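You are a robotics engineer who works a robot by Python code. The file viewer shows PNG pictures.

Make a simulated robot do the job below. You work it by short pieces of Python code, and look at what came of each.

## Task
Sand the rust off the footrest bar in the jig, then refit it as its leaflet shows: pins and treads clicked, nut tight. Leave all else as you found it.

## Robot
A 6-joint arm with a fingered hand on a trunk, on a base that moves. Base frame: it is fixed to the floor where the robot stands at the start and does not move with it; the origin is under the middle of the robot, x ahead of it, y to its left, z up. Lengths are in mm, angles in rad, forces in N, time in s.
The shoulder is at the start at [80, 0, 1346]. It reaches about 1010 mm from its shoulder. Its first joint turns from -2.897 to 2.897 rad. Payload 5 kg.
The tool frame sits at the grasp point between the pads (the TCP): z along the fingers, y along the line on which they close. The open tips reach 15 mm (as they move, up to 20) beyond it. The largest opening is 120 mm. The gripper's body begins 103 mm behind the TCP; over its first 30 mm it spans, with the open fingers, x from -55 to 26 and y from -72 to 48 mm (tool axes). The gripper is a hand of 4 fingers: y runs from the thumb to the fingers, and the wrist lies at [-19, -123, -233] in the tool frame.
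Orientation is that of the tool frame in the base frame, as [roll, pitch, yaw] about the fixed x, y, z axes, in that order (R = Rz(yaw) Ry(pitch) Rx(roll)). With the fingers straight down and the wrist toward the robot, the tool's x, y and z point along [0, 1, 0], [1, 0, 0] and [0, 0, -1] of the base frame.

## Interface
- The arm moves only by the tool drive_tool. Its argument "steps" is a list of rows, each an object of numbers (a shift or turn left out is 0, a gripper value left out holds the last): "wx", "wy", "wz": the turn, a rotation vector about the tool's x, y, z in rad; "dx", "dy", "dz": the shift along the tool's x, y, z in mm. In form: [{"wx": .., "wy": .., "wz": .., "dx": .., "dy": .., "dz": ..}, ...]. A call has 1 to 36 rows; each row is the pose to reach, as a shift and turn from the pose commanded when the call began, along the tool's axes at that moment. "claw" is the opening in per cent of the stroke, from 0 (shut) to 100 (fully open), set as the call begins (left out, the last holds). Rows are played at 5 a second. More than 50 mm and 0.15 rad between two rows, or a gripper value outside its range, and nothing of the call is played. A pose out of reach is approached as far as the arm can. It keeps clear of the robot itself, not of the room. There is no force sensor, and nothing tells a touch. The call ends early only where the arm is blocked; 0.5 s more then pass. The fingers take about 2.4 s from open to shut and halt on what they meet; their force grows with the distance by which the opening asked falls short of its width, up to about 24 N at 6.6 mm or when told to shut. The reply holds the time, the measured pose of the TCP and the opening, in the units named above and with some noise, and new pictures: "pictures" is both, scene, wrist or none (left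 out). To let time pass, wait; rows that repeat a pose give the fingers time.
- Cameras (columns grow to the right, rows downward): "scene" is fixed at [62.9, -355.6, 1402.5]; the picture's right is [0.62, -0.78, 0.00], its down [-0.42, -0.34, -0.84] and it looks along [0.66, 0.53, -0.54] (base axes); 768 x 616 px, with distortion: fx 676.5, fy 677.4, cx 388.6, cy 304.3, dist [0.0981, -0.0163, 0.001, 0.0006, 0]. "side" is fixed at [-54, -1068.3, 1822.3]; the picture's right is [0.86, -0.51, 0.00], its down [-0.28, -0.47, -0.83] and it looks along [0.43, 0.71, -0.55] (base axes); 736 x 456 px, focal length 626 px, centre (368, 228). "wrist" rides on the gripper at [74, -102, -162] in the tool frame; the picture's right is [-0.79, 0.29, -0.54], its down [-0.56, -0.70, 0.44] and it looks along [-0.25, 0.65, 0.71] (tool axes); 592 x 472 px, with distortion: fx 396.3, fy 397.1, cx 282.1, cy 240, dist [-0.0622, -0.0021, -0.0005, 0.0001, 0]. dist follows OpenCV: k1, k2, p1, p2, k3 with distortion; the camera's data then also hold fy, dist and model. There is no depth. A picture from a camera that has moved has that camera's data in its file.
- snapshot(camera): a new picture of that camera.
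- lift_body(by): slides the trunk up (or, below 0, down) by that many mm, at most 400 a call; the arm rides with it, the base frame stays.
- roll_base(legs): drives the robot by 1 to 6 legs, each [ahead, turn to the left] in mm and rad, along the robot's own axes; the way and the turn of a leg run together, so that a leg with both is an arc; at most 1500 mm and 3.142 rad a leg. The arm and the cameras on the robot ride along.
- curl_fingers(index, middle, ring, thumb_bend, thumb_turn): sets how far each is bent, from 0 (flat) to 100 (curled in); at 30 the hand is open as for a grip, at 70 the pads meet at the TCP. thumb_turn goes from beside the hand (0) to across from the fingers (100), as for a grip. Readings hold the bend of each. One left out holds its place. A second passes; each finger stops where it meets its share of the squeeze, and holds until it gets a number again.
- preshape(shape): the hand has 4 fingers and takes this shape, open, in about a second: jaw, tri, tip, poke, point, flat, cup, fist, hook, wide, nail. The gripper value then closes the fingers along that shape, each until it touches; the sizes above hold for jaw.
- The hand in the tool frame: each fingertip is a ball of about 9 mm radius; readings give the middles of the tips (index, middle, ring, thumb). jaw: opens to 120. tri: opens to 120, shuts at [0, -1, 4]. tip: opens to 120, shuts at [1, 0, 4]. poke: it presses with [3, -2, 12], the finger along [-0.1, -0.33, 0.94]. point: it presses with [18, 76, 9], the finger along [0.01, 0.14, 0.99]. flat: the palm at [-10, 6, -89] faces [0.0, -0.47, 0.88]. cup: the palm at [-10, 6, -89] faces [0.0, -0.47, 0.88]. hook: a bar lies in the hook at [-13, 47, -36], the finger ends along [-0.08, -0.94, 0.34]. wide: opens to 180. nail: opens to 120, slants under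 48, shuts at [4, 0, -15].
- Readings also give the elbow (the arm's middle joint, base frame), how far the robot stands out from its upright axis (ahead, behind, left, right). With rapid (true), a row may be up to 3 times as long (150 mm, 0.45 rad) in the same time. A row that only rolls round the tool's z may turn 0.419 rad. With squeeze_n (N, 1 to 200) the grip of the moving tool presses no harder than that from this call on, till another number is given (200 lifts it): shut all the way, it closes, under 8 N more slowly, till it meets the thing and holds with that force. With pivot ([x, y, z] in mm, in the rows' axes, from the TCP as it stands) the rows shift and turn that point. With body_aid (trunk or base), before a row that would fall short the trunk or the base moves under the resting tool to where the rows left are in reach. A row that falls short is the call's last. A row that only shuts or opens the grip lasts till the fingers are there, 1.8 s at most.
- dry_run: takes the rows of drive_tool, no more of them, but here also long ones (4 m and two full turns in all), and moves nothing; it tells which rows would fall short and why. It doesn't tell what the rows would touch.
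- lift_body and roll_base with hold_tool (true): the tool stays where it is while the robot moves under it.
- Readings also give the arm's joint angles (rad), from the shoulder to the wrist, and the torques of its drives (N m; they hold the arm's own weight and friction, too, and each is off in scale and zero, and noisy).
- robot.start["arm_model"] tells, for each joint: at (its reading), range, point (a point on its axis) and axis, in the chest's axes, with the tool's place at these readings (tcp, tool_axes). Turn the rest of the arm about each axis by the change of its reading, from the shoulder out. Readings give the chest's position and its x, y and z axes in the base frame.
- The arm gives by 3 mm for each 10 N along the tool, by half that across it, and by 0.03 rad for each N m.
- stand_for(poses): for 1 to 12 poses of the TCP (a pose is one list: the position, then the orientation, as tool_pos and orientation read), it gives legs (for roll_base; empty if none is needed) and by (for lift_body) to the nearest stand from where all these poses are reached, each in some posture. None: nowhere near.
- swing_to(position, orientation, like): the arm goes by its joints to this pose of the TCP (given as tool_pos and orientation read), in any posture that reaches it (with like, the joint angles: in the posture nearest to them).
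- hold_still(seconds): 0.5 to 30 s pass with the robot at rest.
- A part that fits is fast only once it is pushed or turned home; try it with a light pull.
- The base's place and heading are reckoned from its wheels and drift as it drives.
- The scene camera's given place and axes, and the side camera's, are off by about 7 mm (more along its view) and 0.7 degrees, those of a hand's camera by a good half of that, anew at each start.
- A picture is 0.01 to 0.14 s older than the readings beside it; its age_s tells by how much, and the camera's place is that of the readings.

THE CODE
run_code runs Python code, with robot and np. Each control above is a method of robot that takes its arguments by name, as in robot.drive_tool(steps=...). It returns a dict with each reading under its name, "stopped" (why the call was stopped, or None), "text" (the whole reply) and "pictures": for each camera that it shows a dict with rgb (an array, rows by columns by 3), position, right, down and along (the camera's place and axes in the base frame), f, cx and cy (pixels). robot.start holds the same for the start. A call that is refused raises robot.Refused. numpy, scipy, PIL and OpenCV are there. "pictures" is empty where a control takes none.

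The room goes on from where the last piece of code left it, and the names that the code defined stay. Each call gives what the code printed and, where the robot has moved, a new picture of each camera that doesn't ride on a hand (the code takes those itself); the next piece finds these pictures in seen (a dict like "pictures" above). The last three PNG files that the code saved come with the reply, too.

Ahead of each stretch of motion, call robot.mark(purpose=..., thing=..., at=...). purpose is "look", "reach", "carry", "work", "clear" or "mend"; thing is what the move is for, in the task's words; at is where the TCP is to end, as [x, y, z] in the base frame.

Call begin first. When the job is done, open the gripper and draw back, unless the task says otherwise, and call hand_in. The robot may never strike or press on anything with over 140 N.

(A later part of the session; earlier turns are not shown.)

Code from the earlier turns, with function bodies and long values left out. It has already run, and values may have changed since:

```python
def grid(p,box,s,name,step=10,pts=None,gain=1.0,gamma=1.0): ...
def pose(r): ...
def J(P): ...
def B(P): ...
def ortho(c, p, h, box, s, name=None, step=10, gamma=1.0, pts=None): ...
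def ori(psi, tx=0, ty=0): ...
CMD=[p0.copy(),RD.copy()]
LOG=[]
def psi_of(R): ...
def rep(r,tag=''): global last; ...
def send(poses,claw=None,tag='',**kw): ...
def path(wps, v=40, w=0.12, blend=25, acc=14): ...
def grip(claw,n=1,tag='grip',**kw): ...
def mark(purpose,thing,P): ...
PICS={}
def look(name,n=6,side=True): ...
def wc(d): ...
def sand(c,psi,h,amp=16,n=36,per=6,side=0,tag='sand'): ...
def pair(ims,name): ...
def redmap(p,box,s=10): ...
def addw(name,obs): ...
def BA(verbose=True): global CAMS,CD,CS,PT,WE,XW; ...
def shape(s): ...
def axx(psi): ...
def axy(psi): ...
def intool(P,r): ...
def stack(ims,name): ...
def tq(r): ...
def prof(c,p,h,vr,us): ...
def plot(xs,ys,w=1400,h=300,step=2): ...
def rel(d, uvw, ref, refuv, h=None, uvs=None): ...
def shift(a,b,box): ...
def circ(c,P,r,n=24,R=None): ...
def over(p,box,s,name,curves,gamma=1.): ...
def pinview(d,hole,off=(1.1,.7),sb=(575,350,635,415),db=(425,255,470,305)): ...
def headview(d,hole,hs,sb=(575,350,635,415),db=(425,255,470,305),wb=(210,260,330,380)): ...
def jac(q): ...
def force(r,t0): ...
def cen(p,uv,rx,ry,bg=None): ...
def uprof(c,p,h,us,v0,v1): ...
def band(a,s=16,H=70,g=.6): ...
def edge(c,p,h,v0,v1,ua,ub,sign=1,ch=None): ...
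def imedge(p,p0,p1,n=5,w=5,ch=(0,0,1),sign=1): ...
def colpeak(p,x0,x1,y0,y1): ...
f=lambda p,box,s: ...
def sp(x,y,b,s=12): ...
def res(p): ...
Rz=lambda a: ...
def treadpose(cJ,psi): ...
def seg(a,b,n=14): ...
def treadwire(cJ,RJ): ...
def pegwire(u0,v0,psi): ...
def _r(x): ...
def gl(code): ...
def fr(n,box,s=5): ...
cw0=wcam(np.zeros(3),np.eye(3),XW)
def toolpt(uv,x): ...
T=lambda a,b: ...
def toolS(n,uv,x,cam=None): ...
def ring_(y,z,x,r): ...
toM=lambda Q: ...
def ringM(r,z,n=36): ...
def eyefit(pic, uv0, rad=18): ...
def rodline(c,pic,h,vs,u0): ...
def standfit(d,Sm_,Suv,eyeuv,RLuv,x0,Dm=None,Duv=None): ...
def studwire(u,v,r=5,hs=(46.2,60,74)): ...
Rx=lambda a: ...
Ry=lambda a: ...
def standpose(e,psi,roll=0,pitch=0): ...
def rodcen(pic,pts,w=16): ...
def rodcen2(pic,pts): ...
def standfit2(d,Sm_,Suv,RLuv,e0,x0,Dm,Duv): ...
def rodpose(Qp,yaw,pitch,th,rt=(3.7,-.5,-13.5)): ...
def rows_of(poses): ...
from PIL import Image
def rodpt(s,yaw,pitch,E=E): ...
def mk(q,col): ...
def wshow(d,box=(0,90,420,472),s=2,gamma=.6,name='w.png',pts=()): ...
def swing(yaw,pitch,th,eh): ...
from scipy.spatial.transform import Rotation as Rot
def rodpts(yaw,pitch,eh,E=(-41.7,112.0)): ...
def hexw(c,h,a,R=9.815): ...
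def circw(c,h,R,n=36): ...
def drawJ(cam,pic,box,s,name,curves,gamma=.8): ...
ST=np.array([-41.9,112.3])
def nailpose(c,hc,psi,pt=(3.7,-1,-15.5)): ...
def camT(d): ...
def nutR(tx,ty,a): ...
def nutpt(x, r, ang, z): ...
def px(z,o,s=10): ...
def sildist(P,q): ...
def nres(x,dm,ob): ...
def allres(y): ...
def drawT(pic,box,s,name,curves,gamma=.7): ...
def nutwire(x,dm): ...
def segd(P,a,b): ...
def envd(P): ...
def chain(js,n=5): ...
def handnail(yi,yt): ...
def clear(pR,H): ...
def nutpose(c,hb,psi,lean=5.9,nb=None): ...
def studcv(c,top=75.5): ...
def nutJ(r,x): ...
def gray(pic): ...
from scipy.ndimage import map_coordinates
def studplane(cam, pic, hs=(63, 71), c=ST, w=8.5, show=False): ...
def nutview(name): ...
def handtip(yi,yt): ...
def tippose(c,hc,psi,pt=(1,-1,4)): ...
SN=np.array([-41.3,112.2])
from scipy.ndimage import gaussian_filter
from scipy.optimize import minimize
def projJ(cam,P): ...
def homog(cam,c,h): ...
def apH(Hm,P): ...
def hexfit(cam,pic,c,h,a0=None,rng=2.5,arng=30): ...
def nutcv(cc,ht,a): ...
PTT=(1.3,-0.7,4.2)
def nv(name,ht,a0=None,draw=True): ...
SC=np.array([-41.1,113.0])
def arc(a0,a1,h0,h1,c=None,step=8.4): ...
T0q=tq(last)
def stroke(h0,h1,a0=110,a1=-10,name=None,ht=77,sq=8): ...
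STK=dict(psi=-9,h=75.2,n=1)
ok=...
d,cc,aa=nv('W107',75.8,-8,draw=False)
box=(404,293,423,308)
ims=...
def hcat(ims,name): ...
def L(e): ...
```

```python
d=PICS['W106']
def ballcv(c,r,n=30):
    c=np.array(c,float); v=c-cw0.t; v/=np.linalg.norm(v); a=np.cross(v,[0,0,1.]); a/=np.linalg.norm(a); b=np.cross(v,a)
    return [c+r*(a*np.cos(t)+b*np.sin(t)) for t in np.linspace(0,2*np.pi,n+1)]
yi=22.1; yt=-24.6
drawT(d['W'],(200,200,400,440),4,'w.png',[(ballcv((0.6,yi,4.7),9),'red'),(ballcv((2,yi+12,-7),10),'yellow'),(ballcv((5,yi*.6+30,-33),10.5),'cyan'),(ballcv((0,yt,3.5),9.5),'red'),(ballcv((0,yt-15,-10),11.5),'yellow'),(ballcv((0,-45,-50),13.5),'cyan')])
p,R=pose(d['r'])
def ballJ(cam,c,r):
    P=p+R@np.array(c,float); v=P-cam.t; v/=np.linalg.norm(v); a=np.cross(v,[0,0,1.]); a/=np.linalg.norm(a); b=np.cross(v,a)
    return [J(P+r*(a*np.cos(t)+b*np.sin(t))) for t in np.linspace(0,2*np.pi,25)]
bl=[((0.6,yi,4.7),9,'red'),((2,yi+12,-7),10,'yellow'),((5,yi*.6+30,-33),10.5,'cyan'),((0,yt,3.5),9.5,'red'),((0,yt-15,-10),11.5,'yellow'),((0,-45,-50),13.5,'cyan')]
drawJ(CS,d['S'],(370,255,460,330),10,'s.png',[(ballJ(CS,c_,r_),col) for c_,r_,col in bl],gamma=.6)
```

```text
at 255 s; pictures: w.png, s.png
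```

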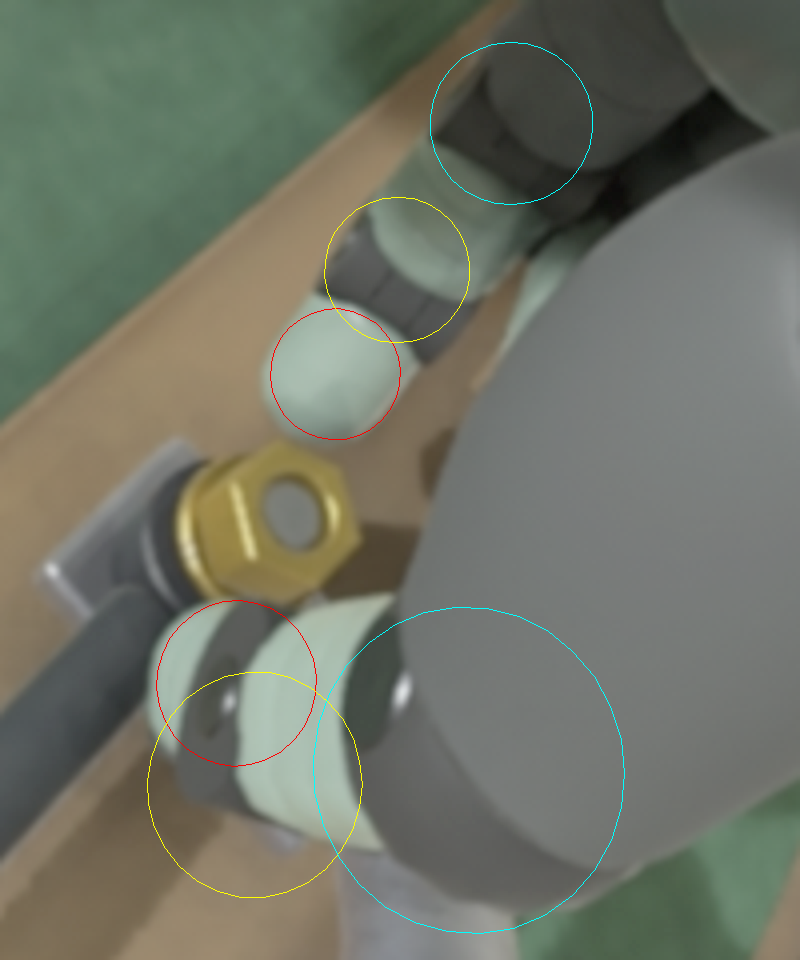

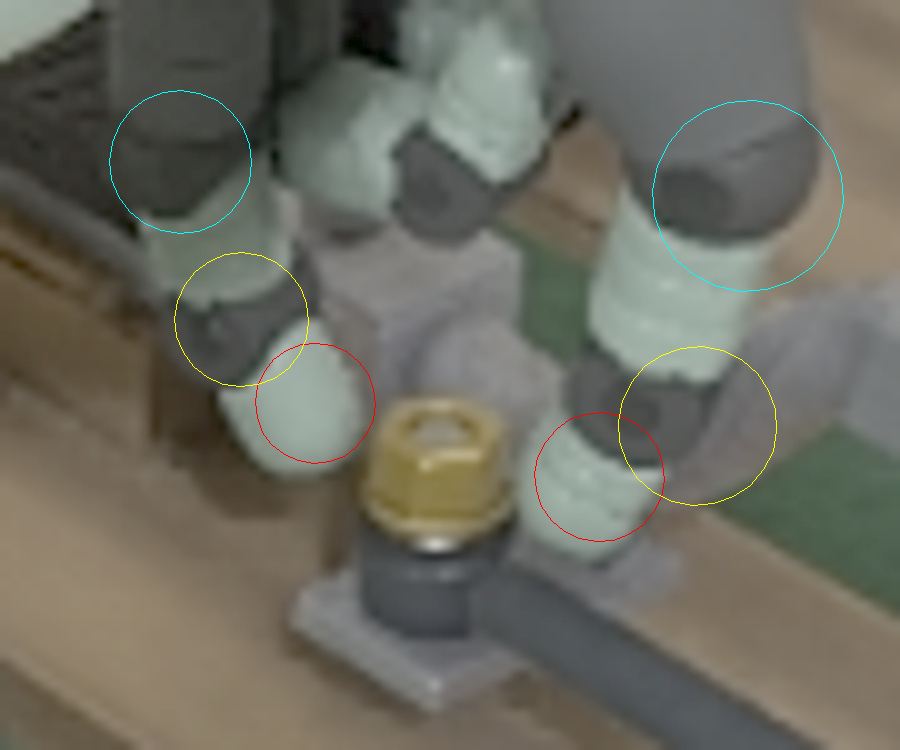

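```python
def handtip(yi,yt):
    return chain([((0,yt,16.5),2,'tnail'),((0,yt,3.3),9.5,'ttip'),((0,yt-8,-11),11.5,'tIP'),((0,-42,-48),13.5,'tMCP'),((0,-45,-110),17,'tbase')])+chain([((1,yi-3,17),2,'inail'),((1,yi,4.6),9,'itip'),((2,yi+12,-6),9.5,'iDIP'),((5,yi*.6+30,-33),10.5,'iPIP'),((10,25,-85),12,'iMCP')])+chain([((-12,-3,-45),10,'mDIP'),((-12,31,-36),10.5,'mPIP'),((-12,25,-85),12,'mMCP')])+chain([((-33,-6,-48),10,'rDIP'),((-33,28,-36),10.5,'rPIP'),((-35,22,-85),12,'rMCP')])
LEAN=[0.]
def tippose(c,hc,psi,pt=(1,-1,4),lean=None):
    l=LEAN[0] if lean is None else lean
    R=ori(psi)@Rot.from_rotvec([-np.radians(l),0,0]).as_matrix(); return (B(np.array([c[0],c[1],hc]))-R@np.array(pt),R)
PTT=(1.0,-0.9,4.2)
for hc,l in ((74,0),(73,-2),(72,-4.5)):
    print(hc,l,[(a,clear(tippose(SN,hc,a,PTT,l),handtip(21,-23))[::2]) for a in (-13,-8,0,15,90,113)])
def stroke(h0,h1,a0=112,a1=-11,name=None,ht=77,sq=8,lean=None):
    mark('reach','nut',J(tippose(SC,h0,a0,PTT)[0]))
    grip(20,1,tag='open')
    l0=LEAN[0]; l1=l0 if lean is None else lean
    n=int(np.ceil(abs(a0-STK['psi'])/8.4))+1; w=np.ones(n); w[0]=w[-1]=.5; t=np.cumsum(w)/w.sum()
    send([tippose(SC,STK['h']+(h0-STK['h'])*k,STK['psi']+(a0-STK['psi'])*k,PTT,l0+(l1-l0)*k) for k in t],None,'back'); LEAN[0]=l1
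    STK.update(psi=a0,h=h0)
    d,cc,aa=nv(name,ht,a0-60,draw=True)
    if abs((aa-a0+30)%60-30)>13:
        print('flats off',aa); return False
    mark('work','nut',J(tippose(SC,h1,a1,PTT)[0]))
    grip(0,1,squeeze_n=sq)
    send(arc(a0,a1,h0,h1),None,'turn')
    STK.update(psi=a1,h=h1); STK['n']+=1
    print('  tips',last['fingertips'][0],last['fingertips'][3])
    return True
import io,contextlib
def quiet(fn,*a,**k):
    b=io.StringIO()
    with contextlib.redirect_stdout(b): o=fn(*a,**k)
    print('\n'.join(l for l in b.getvalue().split('\n') if l and not l.startswith(('open',' tips','back','grip'))))
    return o
names=[]
for i,(h0,h1,ht,l) in enumerate([(74.4,73.9,75.8,0),(74.2,73.8,75.3,0),(74,73.6,74.8,-.5),(73.7,73.3,74.3,-1.5)]):
    n_='W%d'%(108+i); names.append(n_)
    if not quiet(stroke,h0,h1,name=n_,ht=ht,lean=l): break
ims=[drawJ(CS,PICS[n_]['S'],(400,288,428,322),10,'t.png',[(circw(ST,58.3,12),'blue'),(hexw(ST,77.3,75,9.85),'red')],gamma=.6) for n_ in names]
hcat(ims,'s.png')
```

```text
74 0 [(-13, (0.1, 'iDIP')), (-8, (1.8, 'iDIP')), (0, (4.6, 'iDIP')), (15, (7.0, 'rPIP')), (90, (1.2, 'tnail')), (113, (5.6, 'tnail'))]
73 -2 [(-13, (-1.4, 'iDIP')), (-8, (0.3, 'iDIP')), (0, (3.2, 'iDIP')), (15, (5.3, 'rPIP')), (90, (0.9, 'tnail')), (113, (5.6, 'tnail'))]
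72 -4.5 [(-13, (-3.0, 'iDIP')), (-8, (-1.4, 'iDIP')), (0, (1.2, 'rPIP')), (15, (3.5, 'rPIP')), (90, (0.9, 'tnail')), (113, (5.8, 'tnail'))]
W108 nut [-40.26 111.94] flat 56.1 score 382 in tool [ 0.6 -1.   3.7]
turn t 265.7 J [-40.47 111.33  78.81] psi -11.1 err [-0.06 -0.52  0.71] rot(mrad) [1.6 9.  2. ] w 11.3 stop None
  tips [3.5, 14.5, 5.5] [-0.8, -16.3, 4.1]
W109 nut [-39.96 110.92] flat 54.1 score 388 in tool [ 0.2 -1.7  3.7]
turn t 275.8 J [-40.66 111.9   78.51] psi -11.1 err [-0.26  0.06  0.51] rot(mrad) [2.6 2.  1. ] w 10.9 stop None
  tips [2.4, 15.0, 5.8] [1.1, -16.4, 4.2]
W110 nut [-40.94 112.35] flat 53.3 score 386 in tool [ 1.  -1.4  2.7]
turn t 286.1 J [-39.58 110.87  77.41] psi -11.0 err [ 0.79 -0.97 -0.39] rot(mrad) [ 2.9  3.  -0. ] w 11.9 stop None
  tips [1.6, 14.6, 5.8] [1.5, -15.8, 4.3]
W111 nut [-40.35 111.08] flat 52.7 score 397 in tool [-0.3 -1.8  4.3]
turn t 296.0 J [-40.12 111.08  76.61] psi -11.3 err [ 0.18 -0.74 -0.87] rot(mrad) [-3.6  7.1  4.8] w 16.4 stop None
  tips [3.1, 14.2, 4.5] [1.6, -17.4, 3.1]
at 296 s; pictures: scene, side, w.png, t.png, s.png
```

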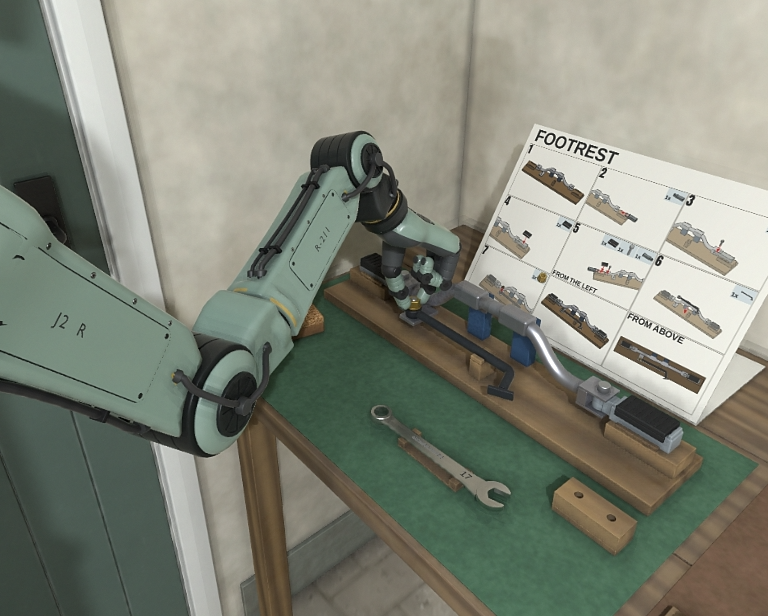

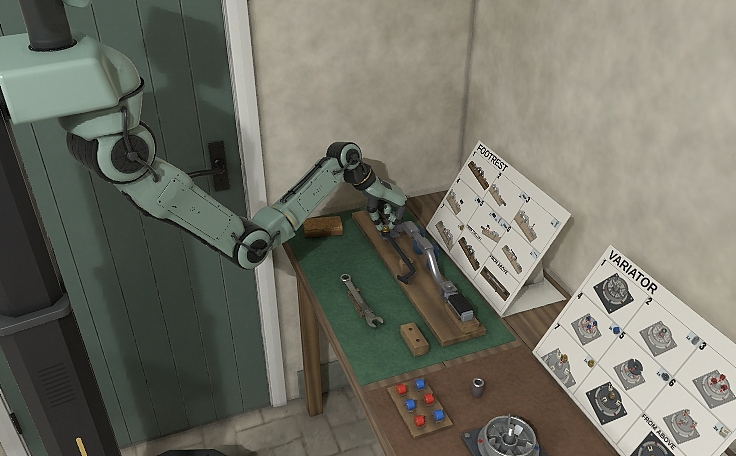

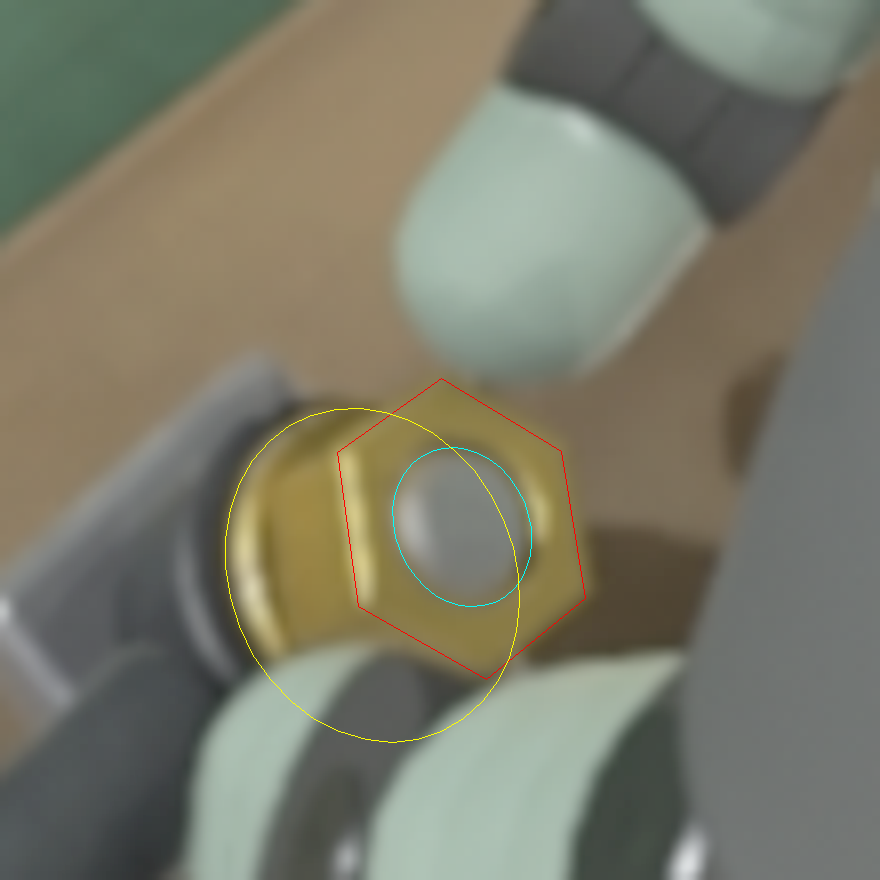

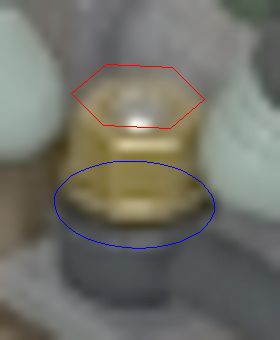

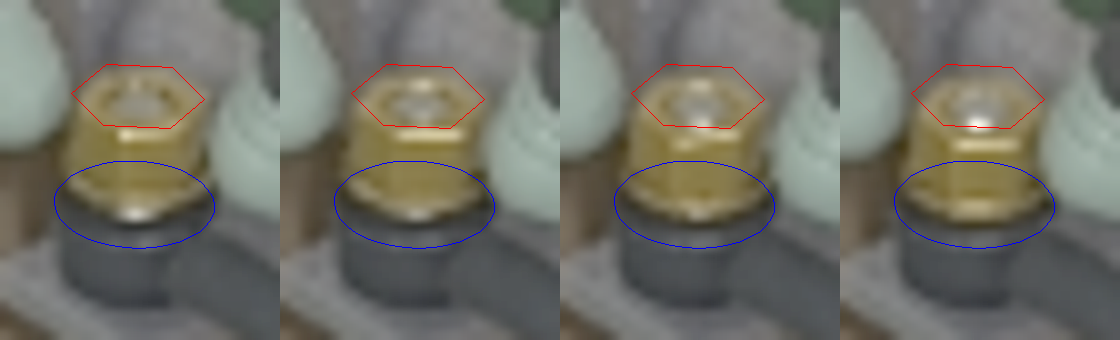

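```python
d,cc,aa=nv('W112',73.8,-8)
print(last['gripper_width'], last['fingertips'], last['bend'])
drawJ(CD,d['D'],(360,200,410,250),16,'d.png',[(circw(ST,58.3,12),'blue')],gamma=.6)
for e in LOG[-12:]:
    r_=e[3]; print(e[0],r_['gripper_width'],r_['fingertips'][0],r_['fingertips'][3],r_['bend'])
```

```text
W112 nut [-41.97 113.44] flat 41.4 score 338 in tool [ 1.9 -2.2  2.9]
16.4 [[3.1, 14.2, 4.5], [-10.6, -3.9, -68.5], [-33.0, -4.4, -76.8], [1.6, -17.4, 3.1]] [66.0, 100.0, 100.0, 64.0, 100.0]
open 23.0 [1.5, 20.0, 4.6] [-0.1, -22.0, 3.6] [61.0, 95.0, 95.0, 63.0, 100.0]
back 23.0 [1.5, 20.0, 4.6] [-0.1, -22.0, 3.6] [61.0, 93.0, 95.0, 62.0, 100.0]
grip 11.7 [2.4, 15.0, 5.8] [0.0, -17.6, 4.0] [65.0, 96.0, 98.0, 66.0, 100.0]
turn 10.9 [2.4, 15.0, 5.8] [1.1, -16.4, 4.2] [65.0, 100.0, 100.0, 66.0, 100.0]
open 22.6 [1.0, 22.0, 5.0] [-0.2, -23.6, 3.8] [61.0, 95.0, 96.0, 63.0, 100.0]
back 22.4 [1.0, 21.6, 4.7] [-0.2, -23.6, 3.8] [61.0, 93.0, 95.0, 63.0, 100.0]
grip 12.3 [1.6, 14.6, 5.8] [0.4, -15.8, 3.9] [65.0, 96.0, 98.0, 66.0, 100.0]
turn 11.9 [1.6, 14.6, 5.8] [1.5, -15.8, 4.3] [66.0, 100.0, 100.0, 67.0, 100.0]
open 23.0 [1.0, 21.2, 5.2] [0.5, -22.8, 3.8] [61.0, 96.0, 96.0, 63.0, 100.0]
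back 25.4 [1.0, 21.2, 5.2] [-0.4, -22.0, 2.4] [61.0, 93.0, 95.0, 61.0, 100.0]
grip 16.4 [2.2, 13.9, 4.6] [-0.1, -17.6, 3.1] [67.0, 95.0, 97.0, 64.0, 100.0]
turn 16.4 [3.1, 14.2, 4.5] [1.6, -17.4, 3.1] [66.0, 100.0, 100.0, 64.0, 100.0]
at 296 s; pictures: w.png, s.png, d.png
```

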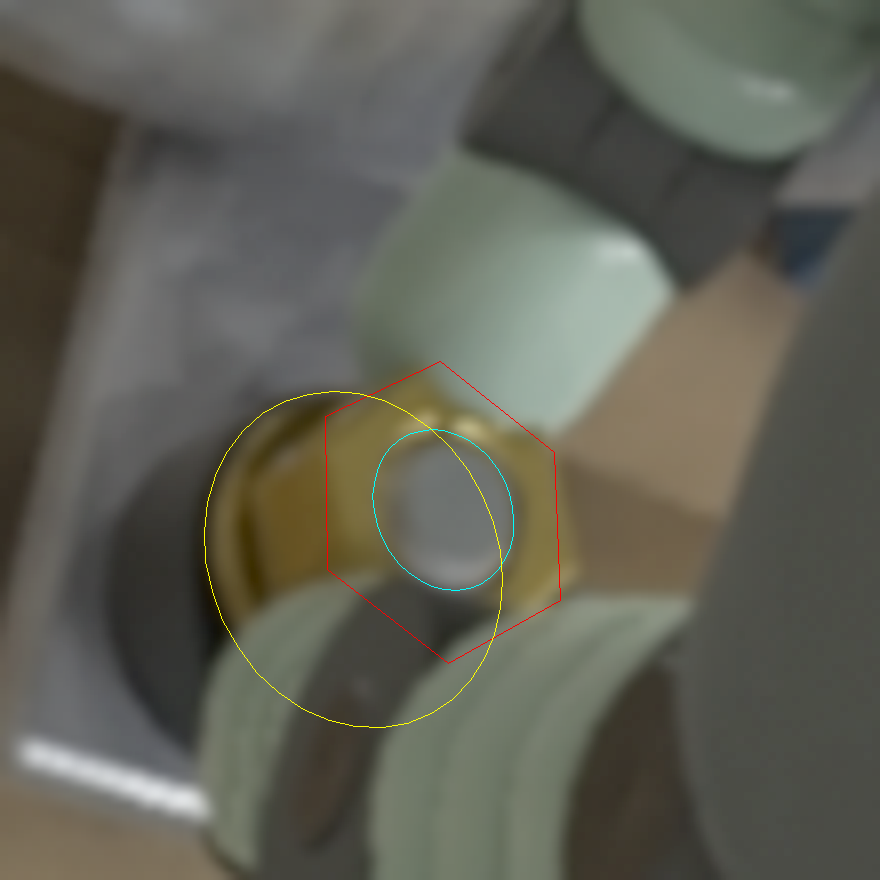

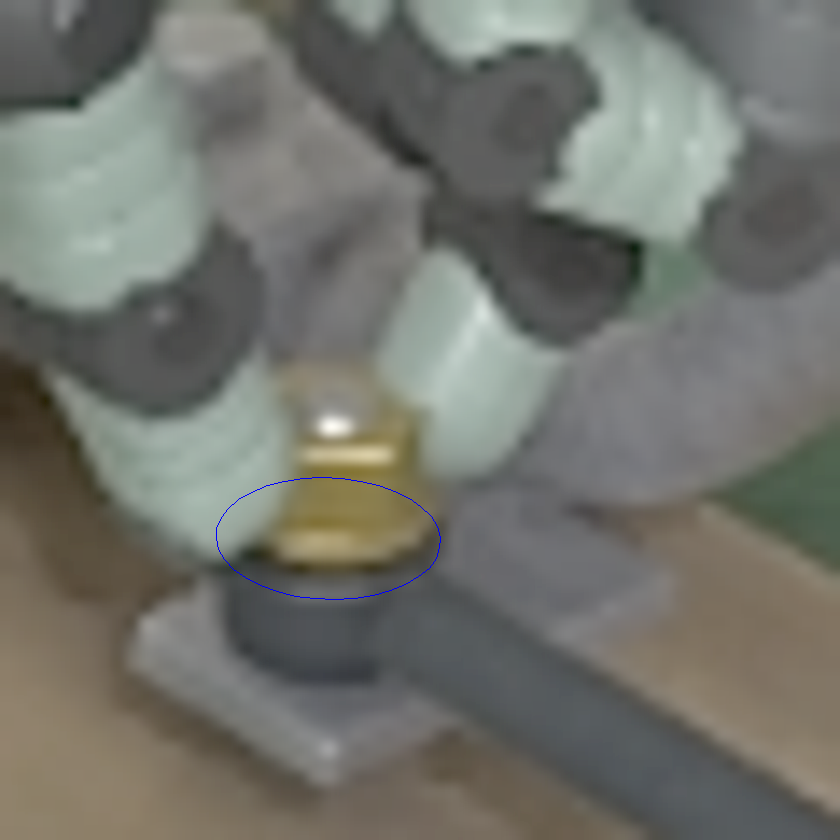

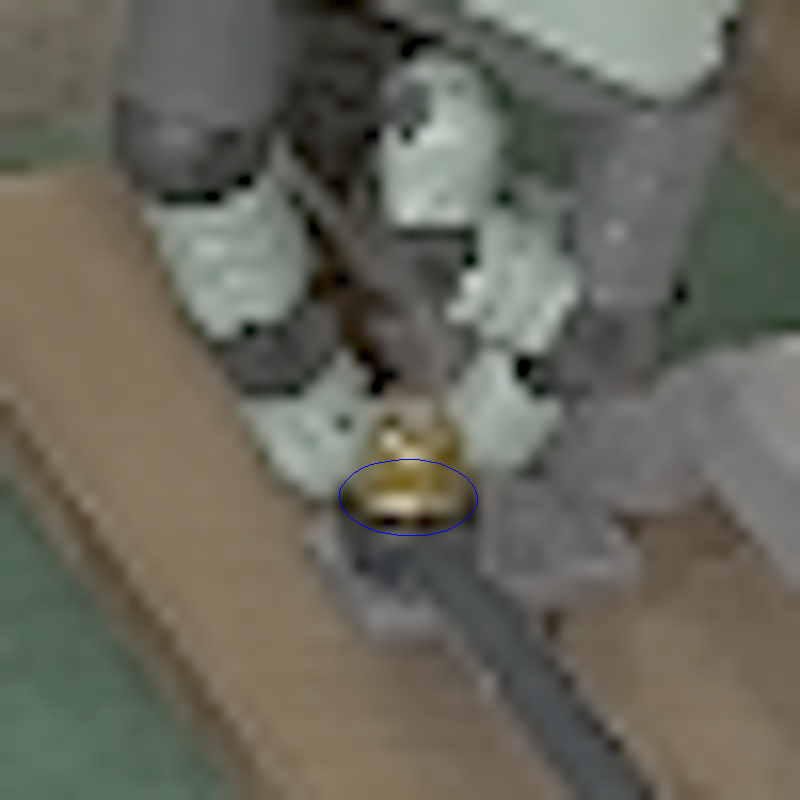

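```python
import types
src_hole=[0.25]
def hexfit(cam,pic,c,h,a0=None,rng=2.5,arng=30):
    im=pic['rgb'].astype(float); Hm=homog(cam,c,h)
    chans=[gaussian_filter(im[...,0]-im[...,2],.5),gaussian_filter(im.mean(2),.5)]
    def samp(P,k):
        q=apH(Hm,P); return map_coordinates(chans[k],[q[:,1],q[:,0]],order=1)
    t=np.linspace(-4.3,4.3,9)
    def score(x):
        A=np.radians(x[2]+60*np.arange(6)); n=np.c_[np.cos(A),np.sin(A)]; tt=np.c_[-n[:,1],n[:,0]]
        P=(x[:2]+8.6*n[:,None,:]+t[None,:,None]*tt[:,None,:]).reshape(-1,2); N=np.repeat(n,len(t),0)
        e=np.maximum(samp(P-.45*N,0)-samp(P+.45*N,0),0)+.6*np.abs(samp(P-.45*N,1)-samp(P+.45*N,1))
        return -(np.sqrt(e+1).sum())
    a0=30 if a0 is None else a0
    G=[np.array([u,v,a]) for u in np.arange(-rng,rng+.01,.5) for v in np.arange(-rng,rng+.01,.5) for a in np.arange(a0-arng,a0+arng+.1,5)]
    x=min(G,key=score); x=minimize(score,x,method='Nelder-Mead',options=dict(initial_simplex=x+np.r_[np.zeros((1,3)),np.diag([.3,.3,2])])).x
    return np.array(c[:2])+x[:2],x[2],-score(x)
for n_,ht in (('W110',74.8),('W111',74.3),('W112',74)): print(n_,hexfit(wc(PICS[n_]),PICS[n_]['W'],SN,ht,50))
print(robot.dry_run(steps=rows_of([tippose(SC,72.5,a,PTT,-4.2) for a in (40,80,110,114,116,118,120)]))['text'])
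names=[]
for i,(h0,h1,ht,l,a0,a1) in enumerate([(73.2,72.9,74,-2.5,112,-9),(72.9,72.6,73.5,-3.5,113,-7),(72.6,72.4,73,-4.2,115,-6),(72.4,72.3,72.5,-4.5,116,-6)]):
    n_='W%d'%(113+i); names.append(n_)
    if not quiet(stroke,h0,h1,a0,a1,name=n_,ht=ht,lean=l): break
ims=[drawJ(CS,PICS[n_]['S'],(400,288,428,322),10,'t.png',[(circw(ST,58.3,12),'blue'),(hexw(ST,77.3,75,9.85),'red')],gamma=.6) for n_ in names]
hcat(ims,'s.png')
```

```text
W110 (array([-40.98, 112.09]), np.float64(52.96493628173772), np.float64(250.52750974179176))
W111 (array([-40.49, 110.99]), np.float64(53.02547277732762), np.float64(258.065812388589))
W112 (array([-41.6 , 113.57]), np.float64(41.30794707192058), np.float64(187.5587511642396))
every row is in reach
fingertips at the last pose, as now bent (base frame): [[736.0, 153.0, 870.0], [753.0, 147.0, 945.0], [774.0, 153.0, 953.0], [749.0, 124.0, 874.0]]
W113 nut [-40.6  110.84] flat 54.8 score 262 in tool [ 0.5 -1.8  4.2]
turn t 306.1 J [-40.6  110.9   77.31] psi -8.9 err [-0.41 -0.94  0.25] rot(mrad) [ 1.   3.9 -1.3] w 11.9 stop None
  tips [3.2, 13.8, 4.7] [-0.6, -16.1, 3.0]
W114 nut [-40.02 111.74] flat 55.3 score 258 in tool [-0.2 -0.9  4.5]
turn t 316.2 J [-39.79 110.94  77.21] psi -7.3 err [ 0.29 -0.93  0.47] rot(mrad) [-3.5  6.3  5.4] w 13.5 stop None
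  tips [1.7, 14.9, 4.8] [0.4, -16.6, 2.6]
W115 nut [-40.48 109.91] flat 59.0 score 260 in tool [ 0.7 -2.6  2.7]
turn t 326.3 J [-40.76 110.67  76.71] psi -6.1 err [-0.75 -1.21  0.18] rot(mrad) [1.3 1.1 1.2] w 12.9 stop None
  tips [2.6, 13.2, 4.7] [0.4, -17.0, 2.2]
W116 nut [-39.71 111.25] flat 1.0 score 257 in tool [ 0.7 -2.9  3.1]
turn t 336.6 J [-39.56 111.38  76.21] psi -6.1 err [ 0.42 -0.5  -0.21] rot(mrad) [0.1 2.2 2.1] w 11.1 stop None
  tips [2.2, 14.6, 5.7] [0.2, -17.0, 3.1]
at 337 s; pictures: scene, side, w.png, t.png, s.png
```

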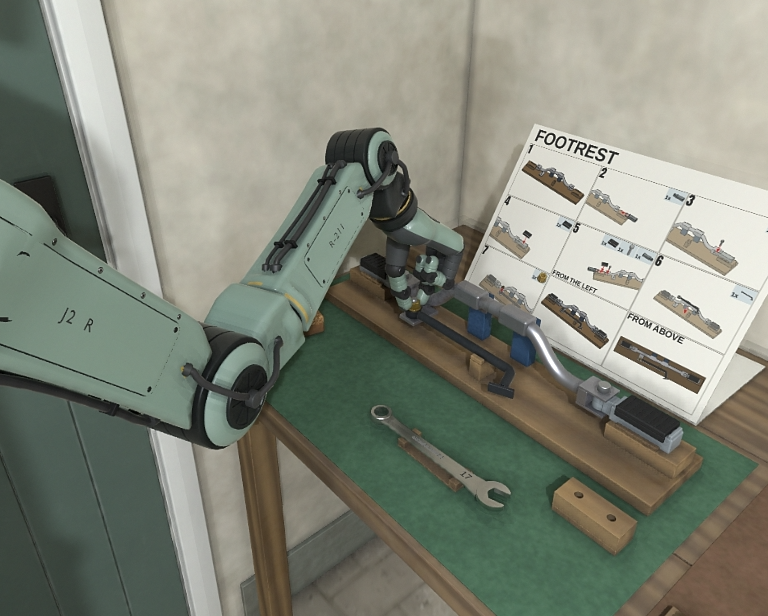

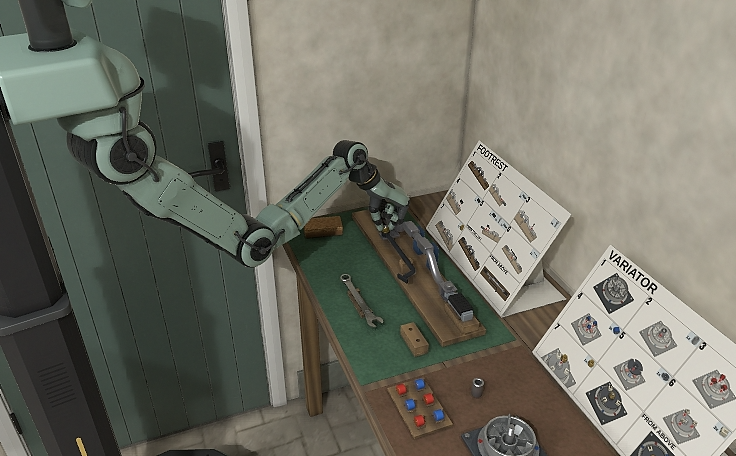

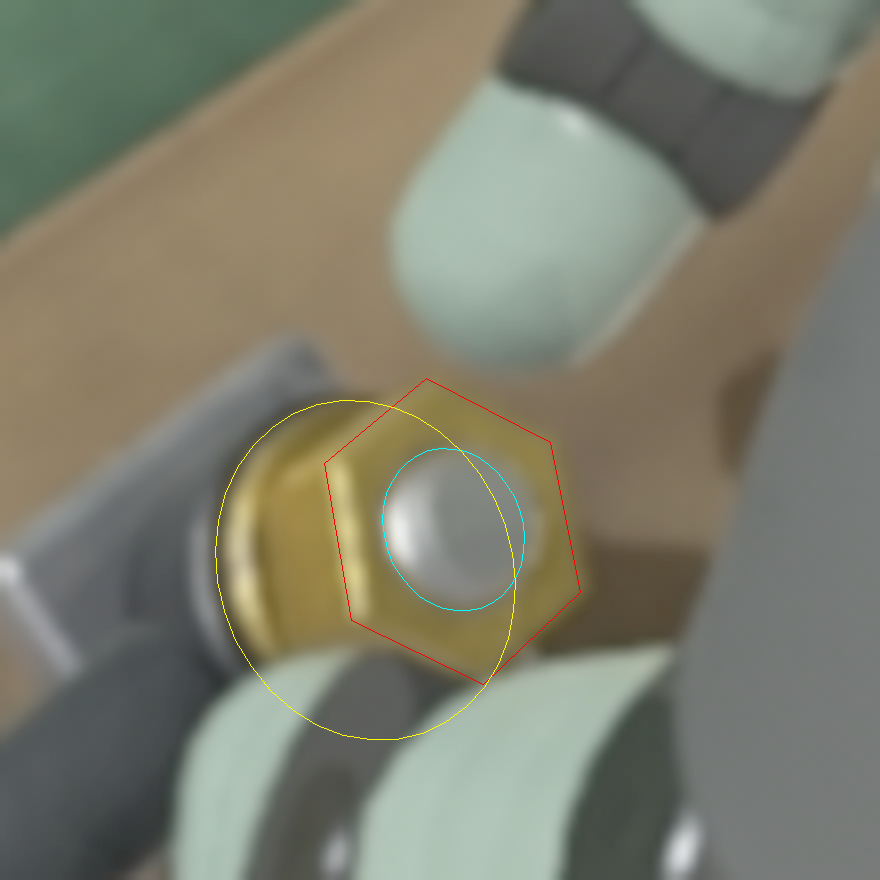

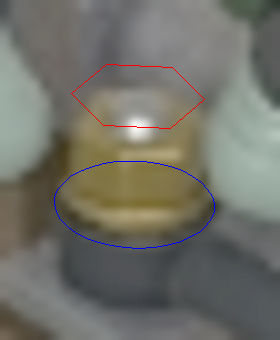

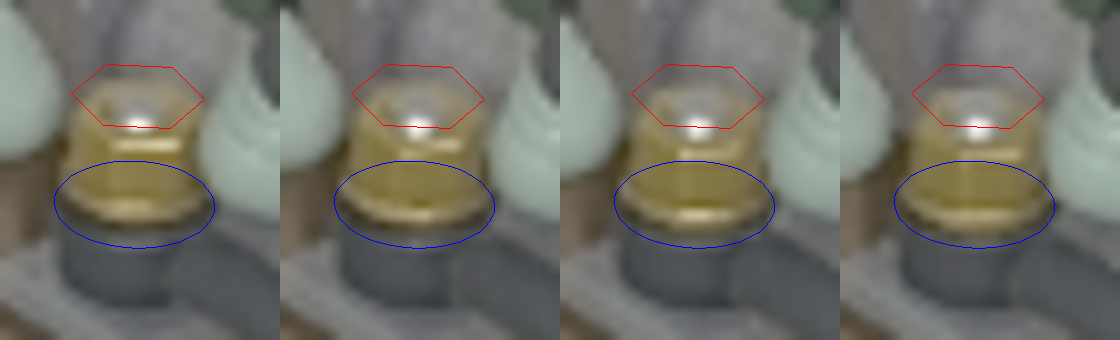

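```python
names=[]
for i,(h0,h1,ht,l,a0,a1) in enumerate([(72.3,72.2,72.1,-4.5,119,-8),(72.2,72.1,71.6,-4.5,119,-8),(72.2,72.1,71.1,-4.5,118,-7)]):
    n_='W%d'%(117+i); names.append(n_)
    if not quiet(stroke,h0,h1,a0,a1,name=n_,ht=ht,lean=l): break
ims=[drawJ(CS,PICS[n_]['S'],(400,288,428,322),13,'t.png',[(circw(ST,58.3,12),'blue'),(hexw(ST,77.3,75,9.85),'red')],gamma=.6) for n_ in names]
hcat(ims,'s.png')
d,cc,aa=nv('W120',70.6,-8,draw=False)
drawJ(wc(d),d['W'],(215,265,325,375),8,'t.png',[],gamma=.7)
```

```text
W117 nut [-40.5  111.89] flat 58.7 score 250 in tool [-0.9 -1.9  4.1]
turn t 347.4 J [-40.33 109.32  77.91] psi -8.9 err [-0.3  -2.52  1.59] rot(mrad) [-6.9 -0.8 16.5] w 12.1 stop None
  tips [2.0, 16.5, 5.1] [-0.8, -16.8, 2.5]
W118 nut [-40.08 111.07] flat 19.2 score 224 in tool [ 0.3 -2.1  5.7]
flats off 79.21199888972393
W120 nut [-40.   111.68] flat 17.4 score 224 in tool [-0.  -1.5  6.6]
at 353 s; pictures: scene, side, w.png, s.png, t.png
```

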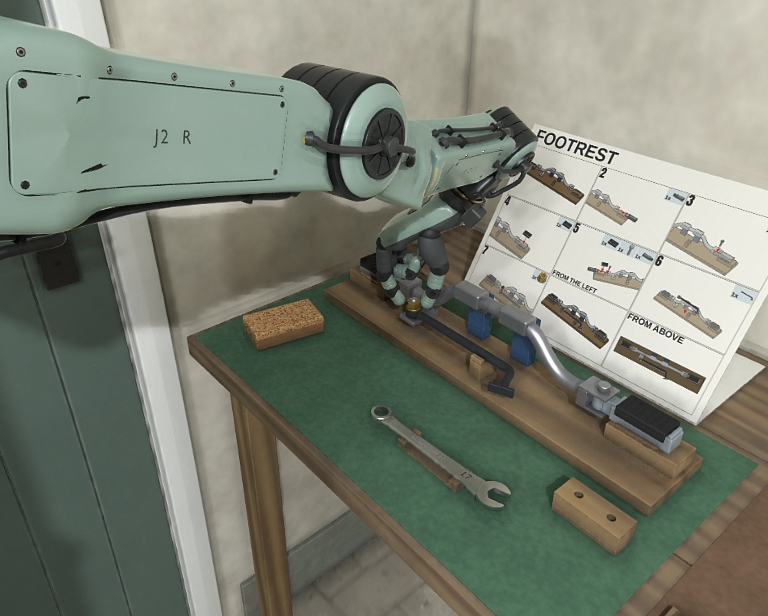

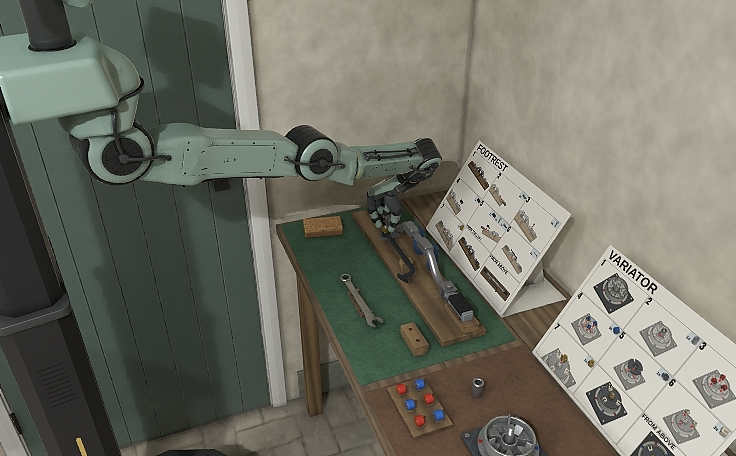

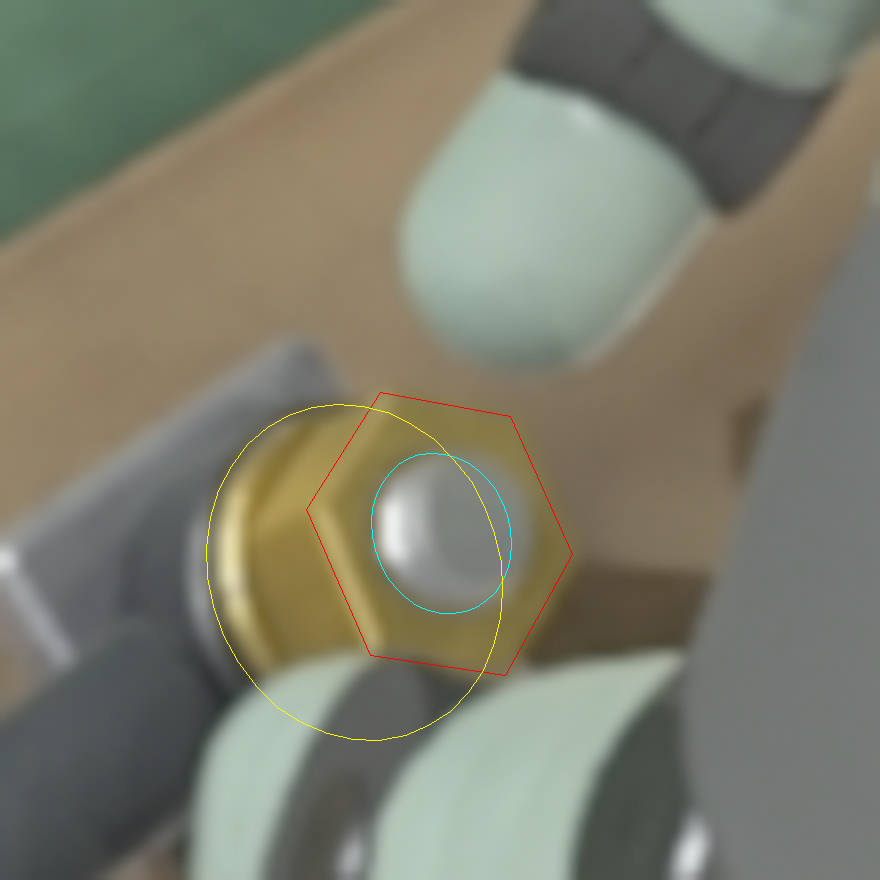

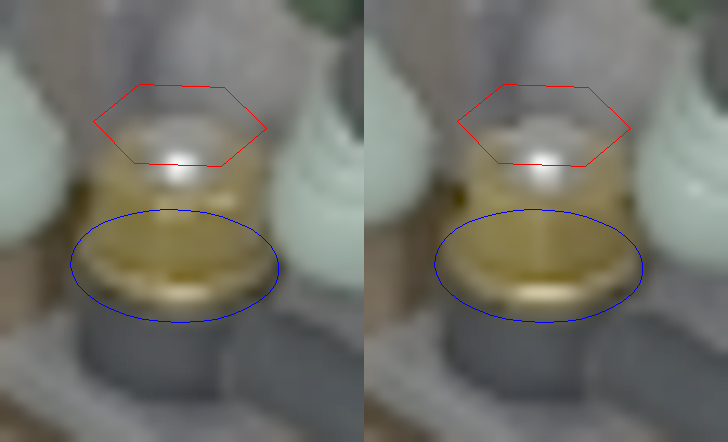

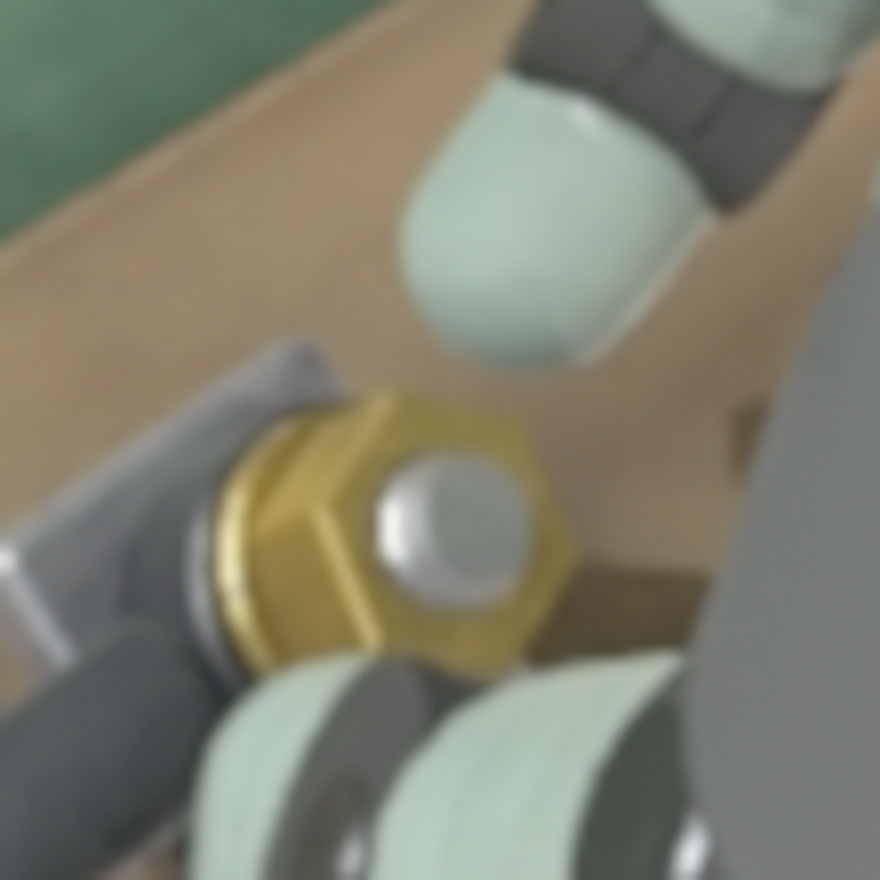

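```python
grid(PICS['W88']['W'],(20,120,130,230),8,'d.png',step=10,gamma=.55)
grid(PICS['W120']['W'],(225,300,300,360),12,'w.png',step=5,gamma=.6)
d=look('W121',n=16)
ims=[drawJ(CS,PICS[n_]['S'],(400,290,428,324),16,'t.png',[],gamma=.5) for n_ in ('W94','W121')]
hcat(ims,'s.png')
```

```text
at 353 s; pictures: w.png, t.png, s.png
```

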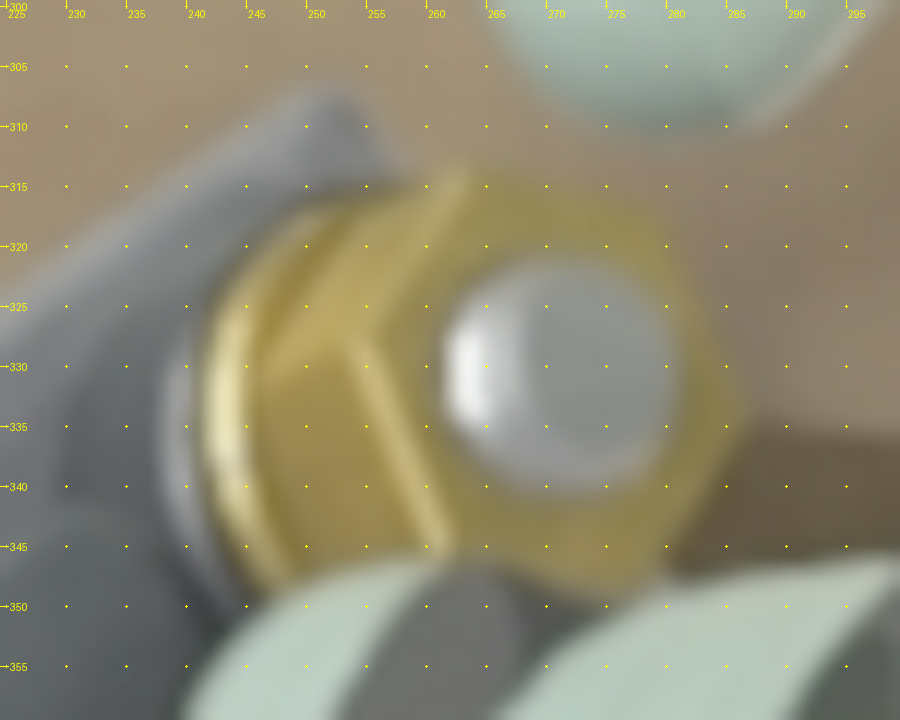

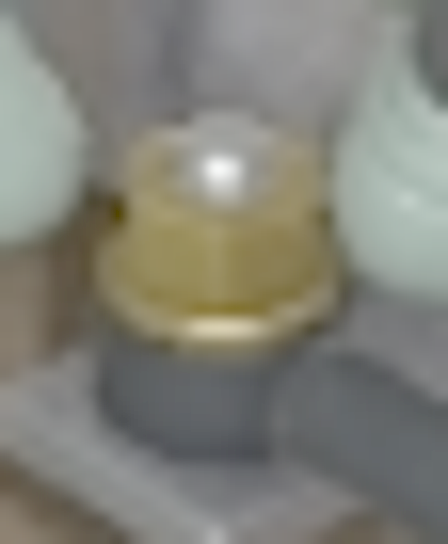

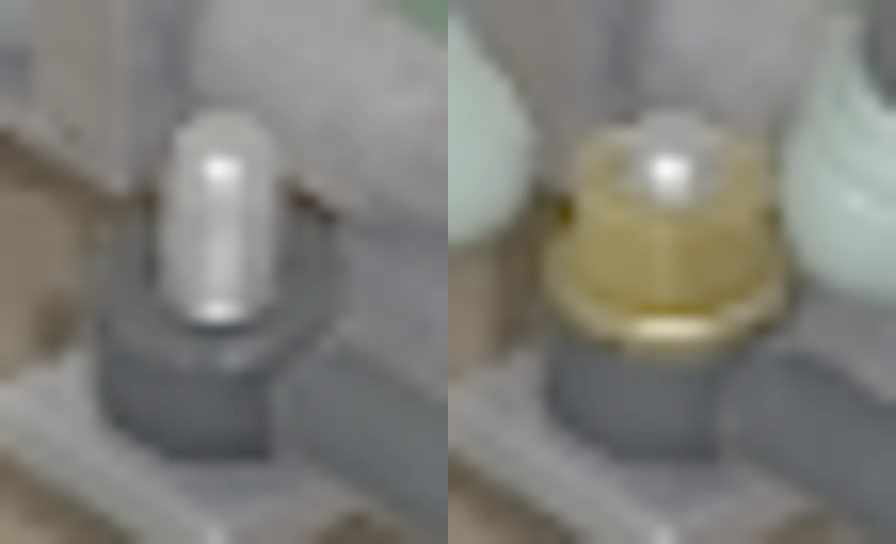

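```python
mark('reach','nut',J(tippose(SC,72.1,79,PTT)[0]))
send(arc(119,79,72.2,72.1),None,'back')
d,cc,aa=nv('W122',71.3,19,draw=False)
mark('work','nut',J(tippose(SC,72,44,PTT)[0]))
grip(0,1,squeeze_n=10)
T0q=tq(last)
dA=look('W123')
send(arc(79,44,72.1,72.0),None,'turn')
print(last['gripper_width'], last['fingertips'], force(last,T0q), np.round(tq(last)-T0q,2))
STK.update(psi=44,h=72)
d,cc,aa=nv('W124',71.3,None,draw=False)
hcat([drawJ(wc(PICS[n_]),PICS[n_]['W'],(225,290,300,360),6,'t.png',[],gamma=.65) for n_ in ('W123','W124')],'w.png')
```

```text
back t 354.6 J [-39.78 112.05  77.31] psi 78.0 err [ 0.11 -1.96  1.09] rot(mrad) [-2.9 -0.6 17.9] w 25.8 stop None
W122 nut [-40.18 111.4 ] flat 18.2 score 242 in tool [ 0.3 -0.3  6. ]
grip t 356.1 J [-39.5  112.2   77.31] psi 78.0 err [ 0.39 -1.81  1.09] rot(mrad) [-3.9 -1.7 17. ] w 15.1 stop None
 tips [[1.3, 15.4, 5.4], [-12.3, -3.7, -62.6], [-33.7, -7.6, -71.8], [-0.1, -16.3, 3.4]] bend [65.0, 97.0, 99.0, 65.0, 100.0]
turn t 357.9 J [-39.76 112.56  77.61] psi 43.5 err [-0.24 -0.57  1.49] rot(mrad) [-6.   1.7  8.8] w 14.9 stop None
14.9 [[2.8, 14.3, 4.5], [-12.4, -2.0, -68.6], [-32.8, -5.2, -77.7], [-3.8, -15.1, 2.9]] [ 4.1 -2.  -5.9] [ 1.55 -4.83 -0.41 -0.34 -1.89  0.5  -0.06]
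W124 nut [-40.21 111.71] flat 22.5 score 165 in tool [-0.3 -0.5  6.4]
at 358 s; pictures: scene, side, t.png, w.png
```

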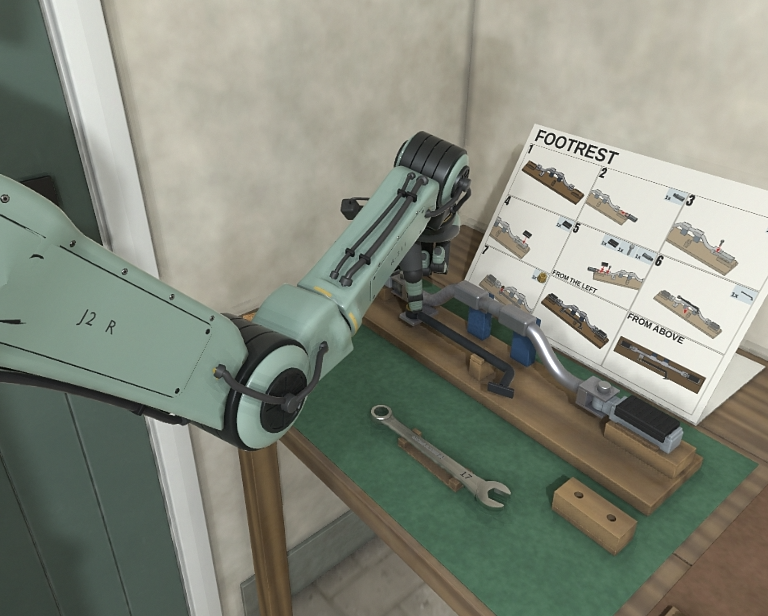

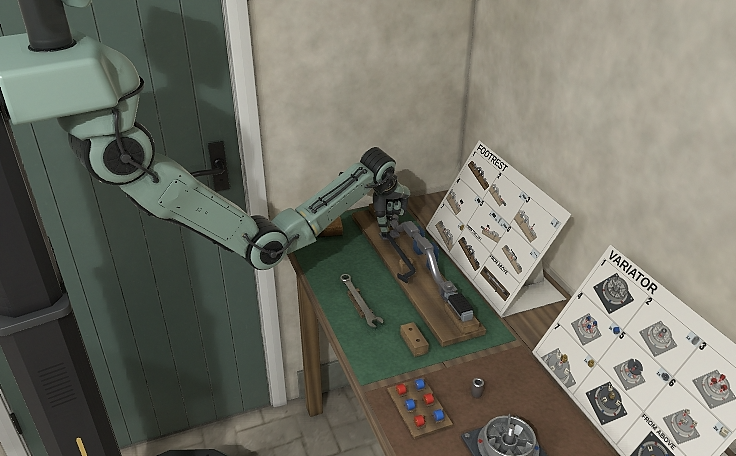

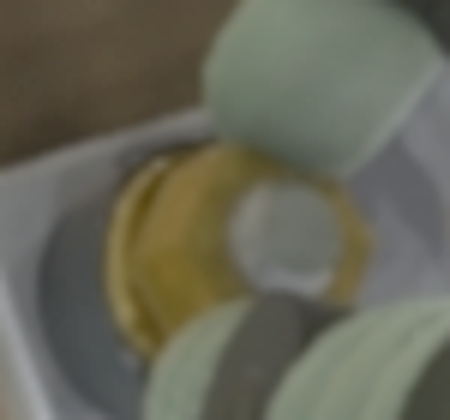

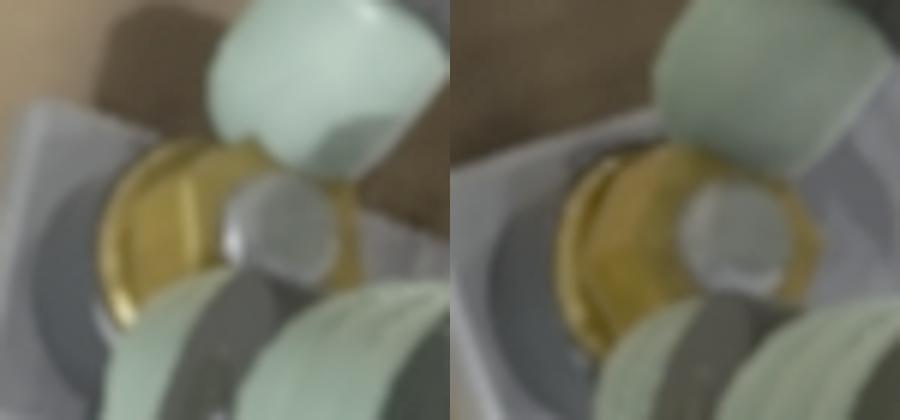

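```python
for e in LOG[-16:]:
    r_=e[3]; p,R=pose(r_)
    print(e[0],r_['time'],(J(p)-J(e[1])).round(1),(Rot.from_matrix(e[2].T@R).as_rotvec()*1000).round(1),r_['stopped'],[l for l in r_['text'].split('\n') if 'short' in l or 'reach' in l])
dS=PICS['W121']
ortho(CS,dS['S'],18.5,(-235,-160,-215,30),4.5,'s.png',step=10,gamma=.8)
grid(dS['S'],(362,396,442,466),11,'w.png',step=10,gamma=.7)
grid(dS['D'],(332,268,392,334),13,'d.png',step=10,gamma=.7)
```

```text
Traceback (most recent call last):
  File "code188", line 3, in <module>
    print(e[0],r_['time'],(J(p)-J(e[1])).round(1),(Rot.from_matrix(e[2].T@R).as_rotvec()*1000).round(1),r_['stopped'],[l for l in r_['text'].split('\n') if 'short' in l or 'reach' in l])
                                                                                                                                  ~~^^^^^^^^
KeyError: 'text'
at 358 s; pictures: none, as the robot has not moved
```

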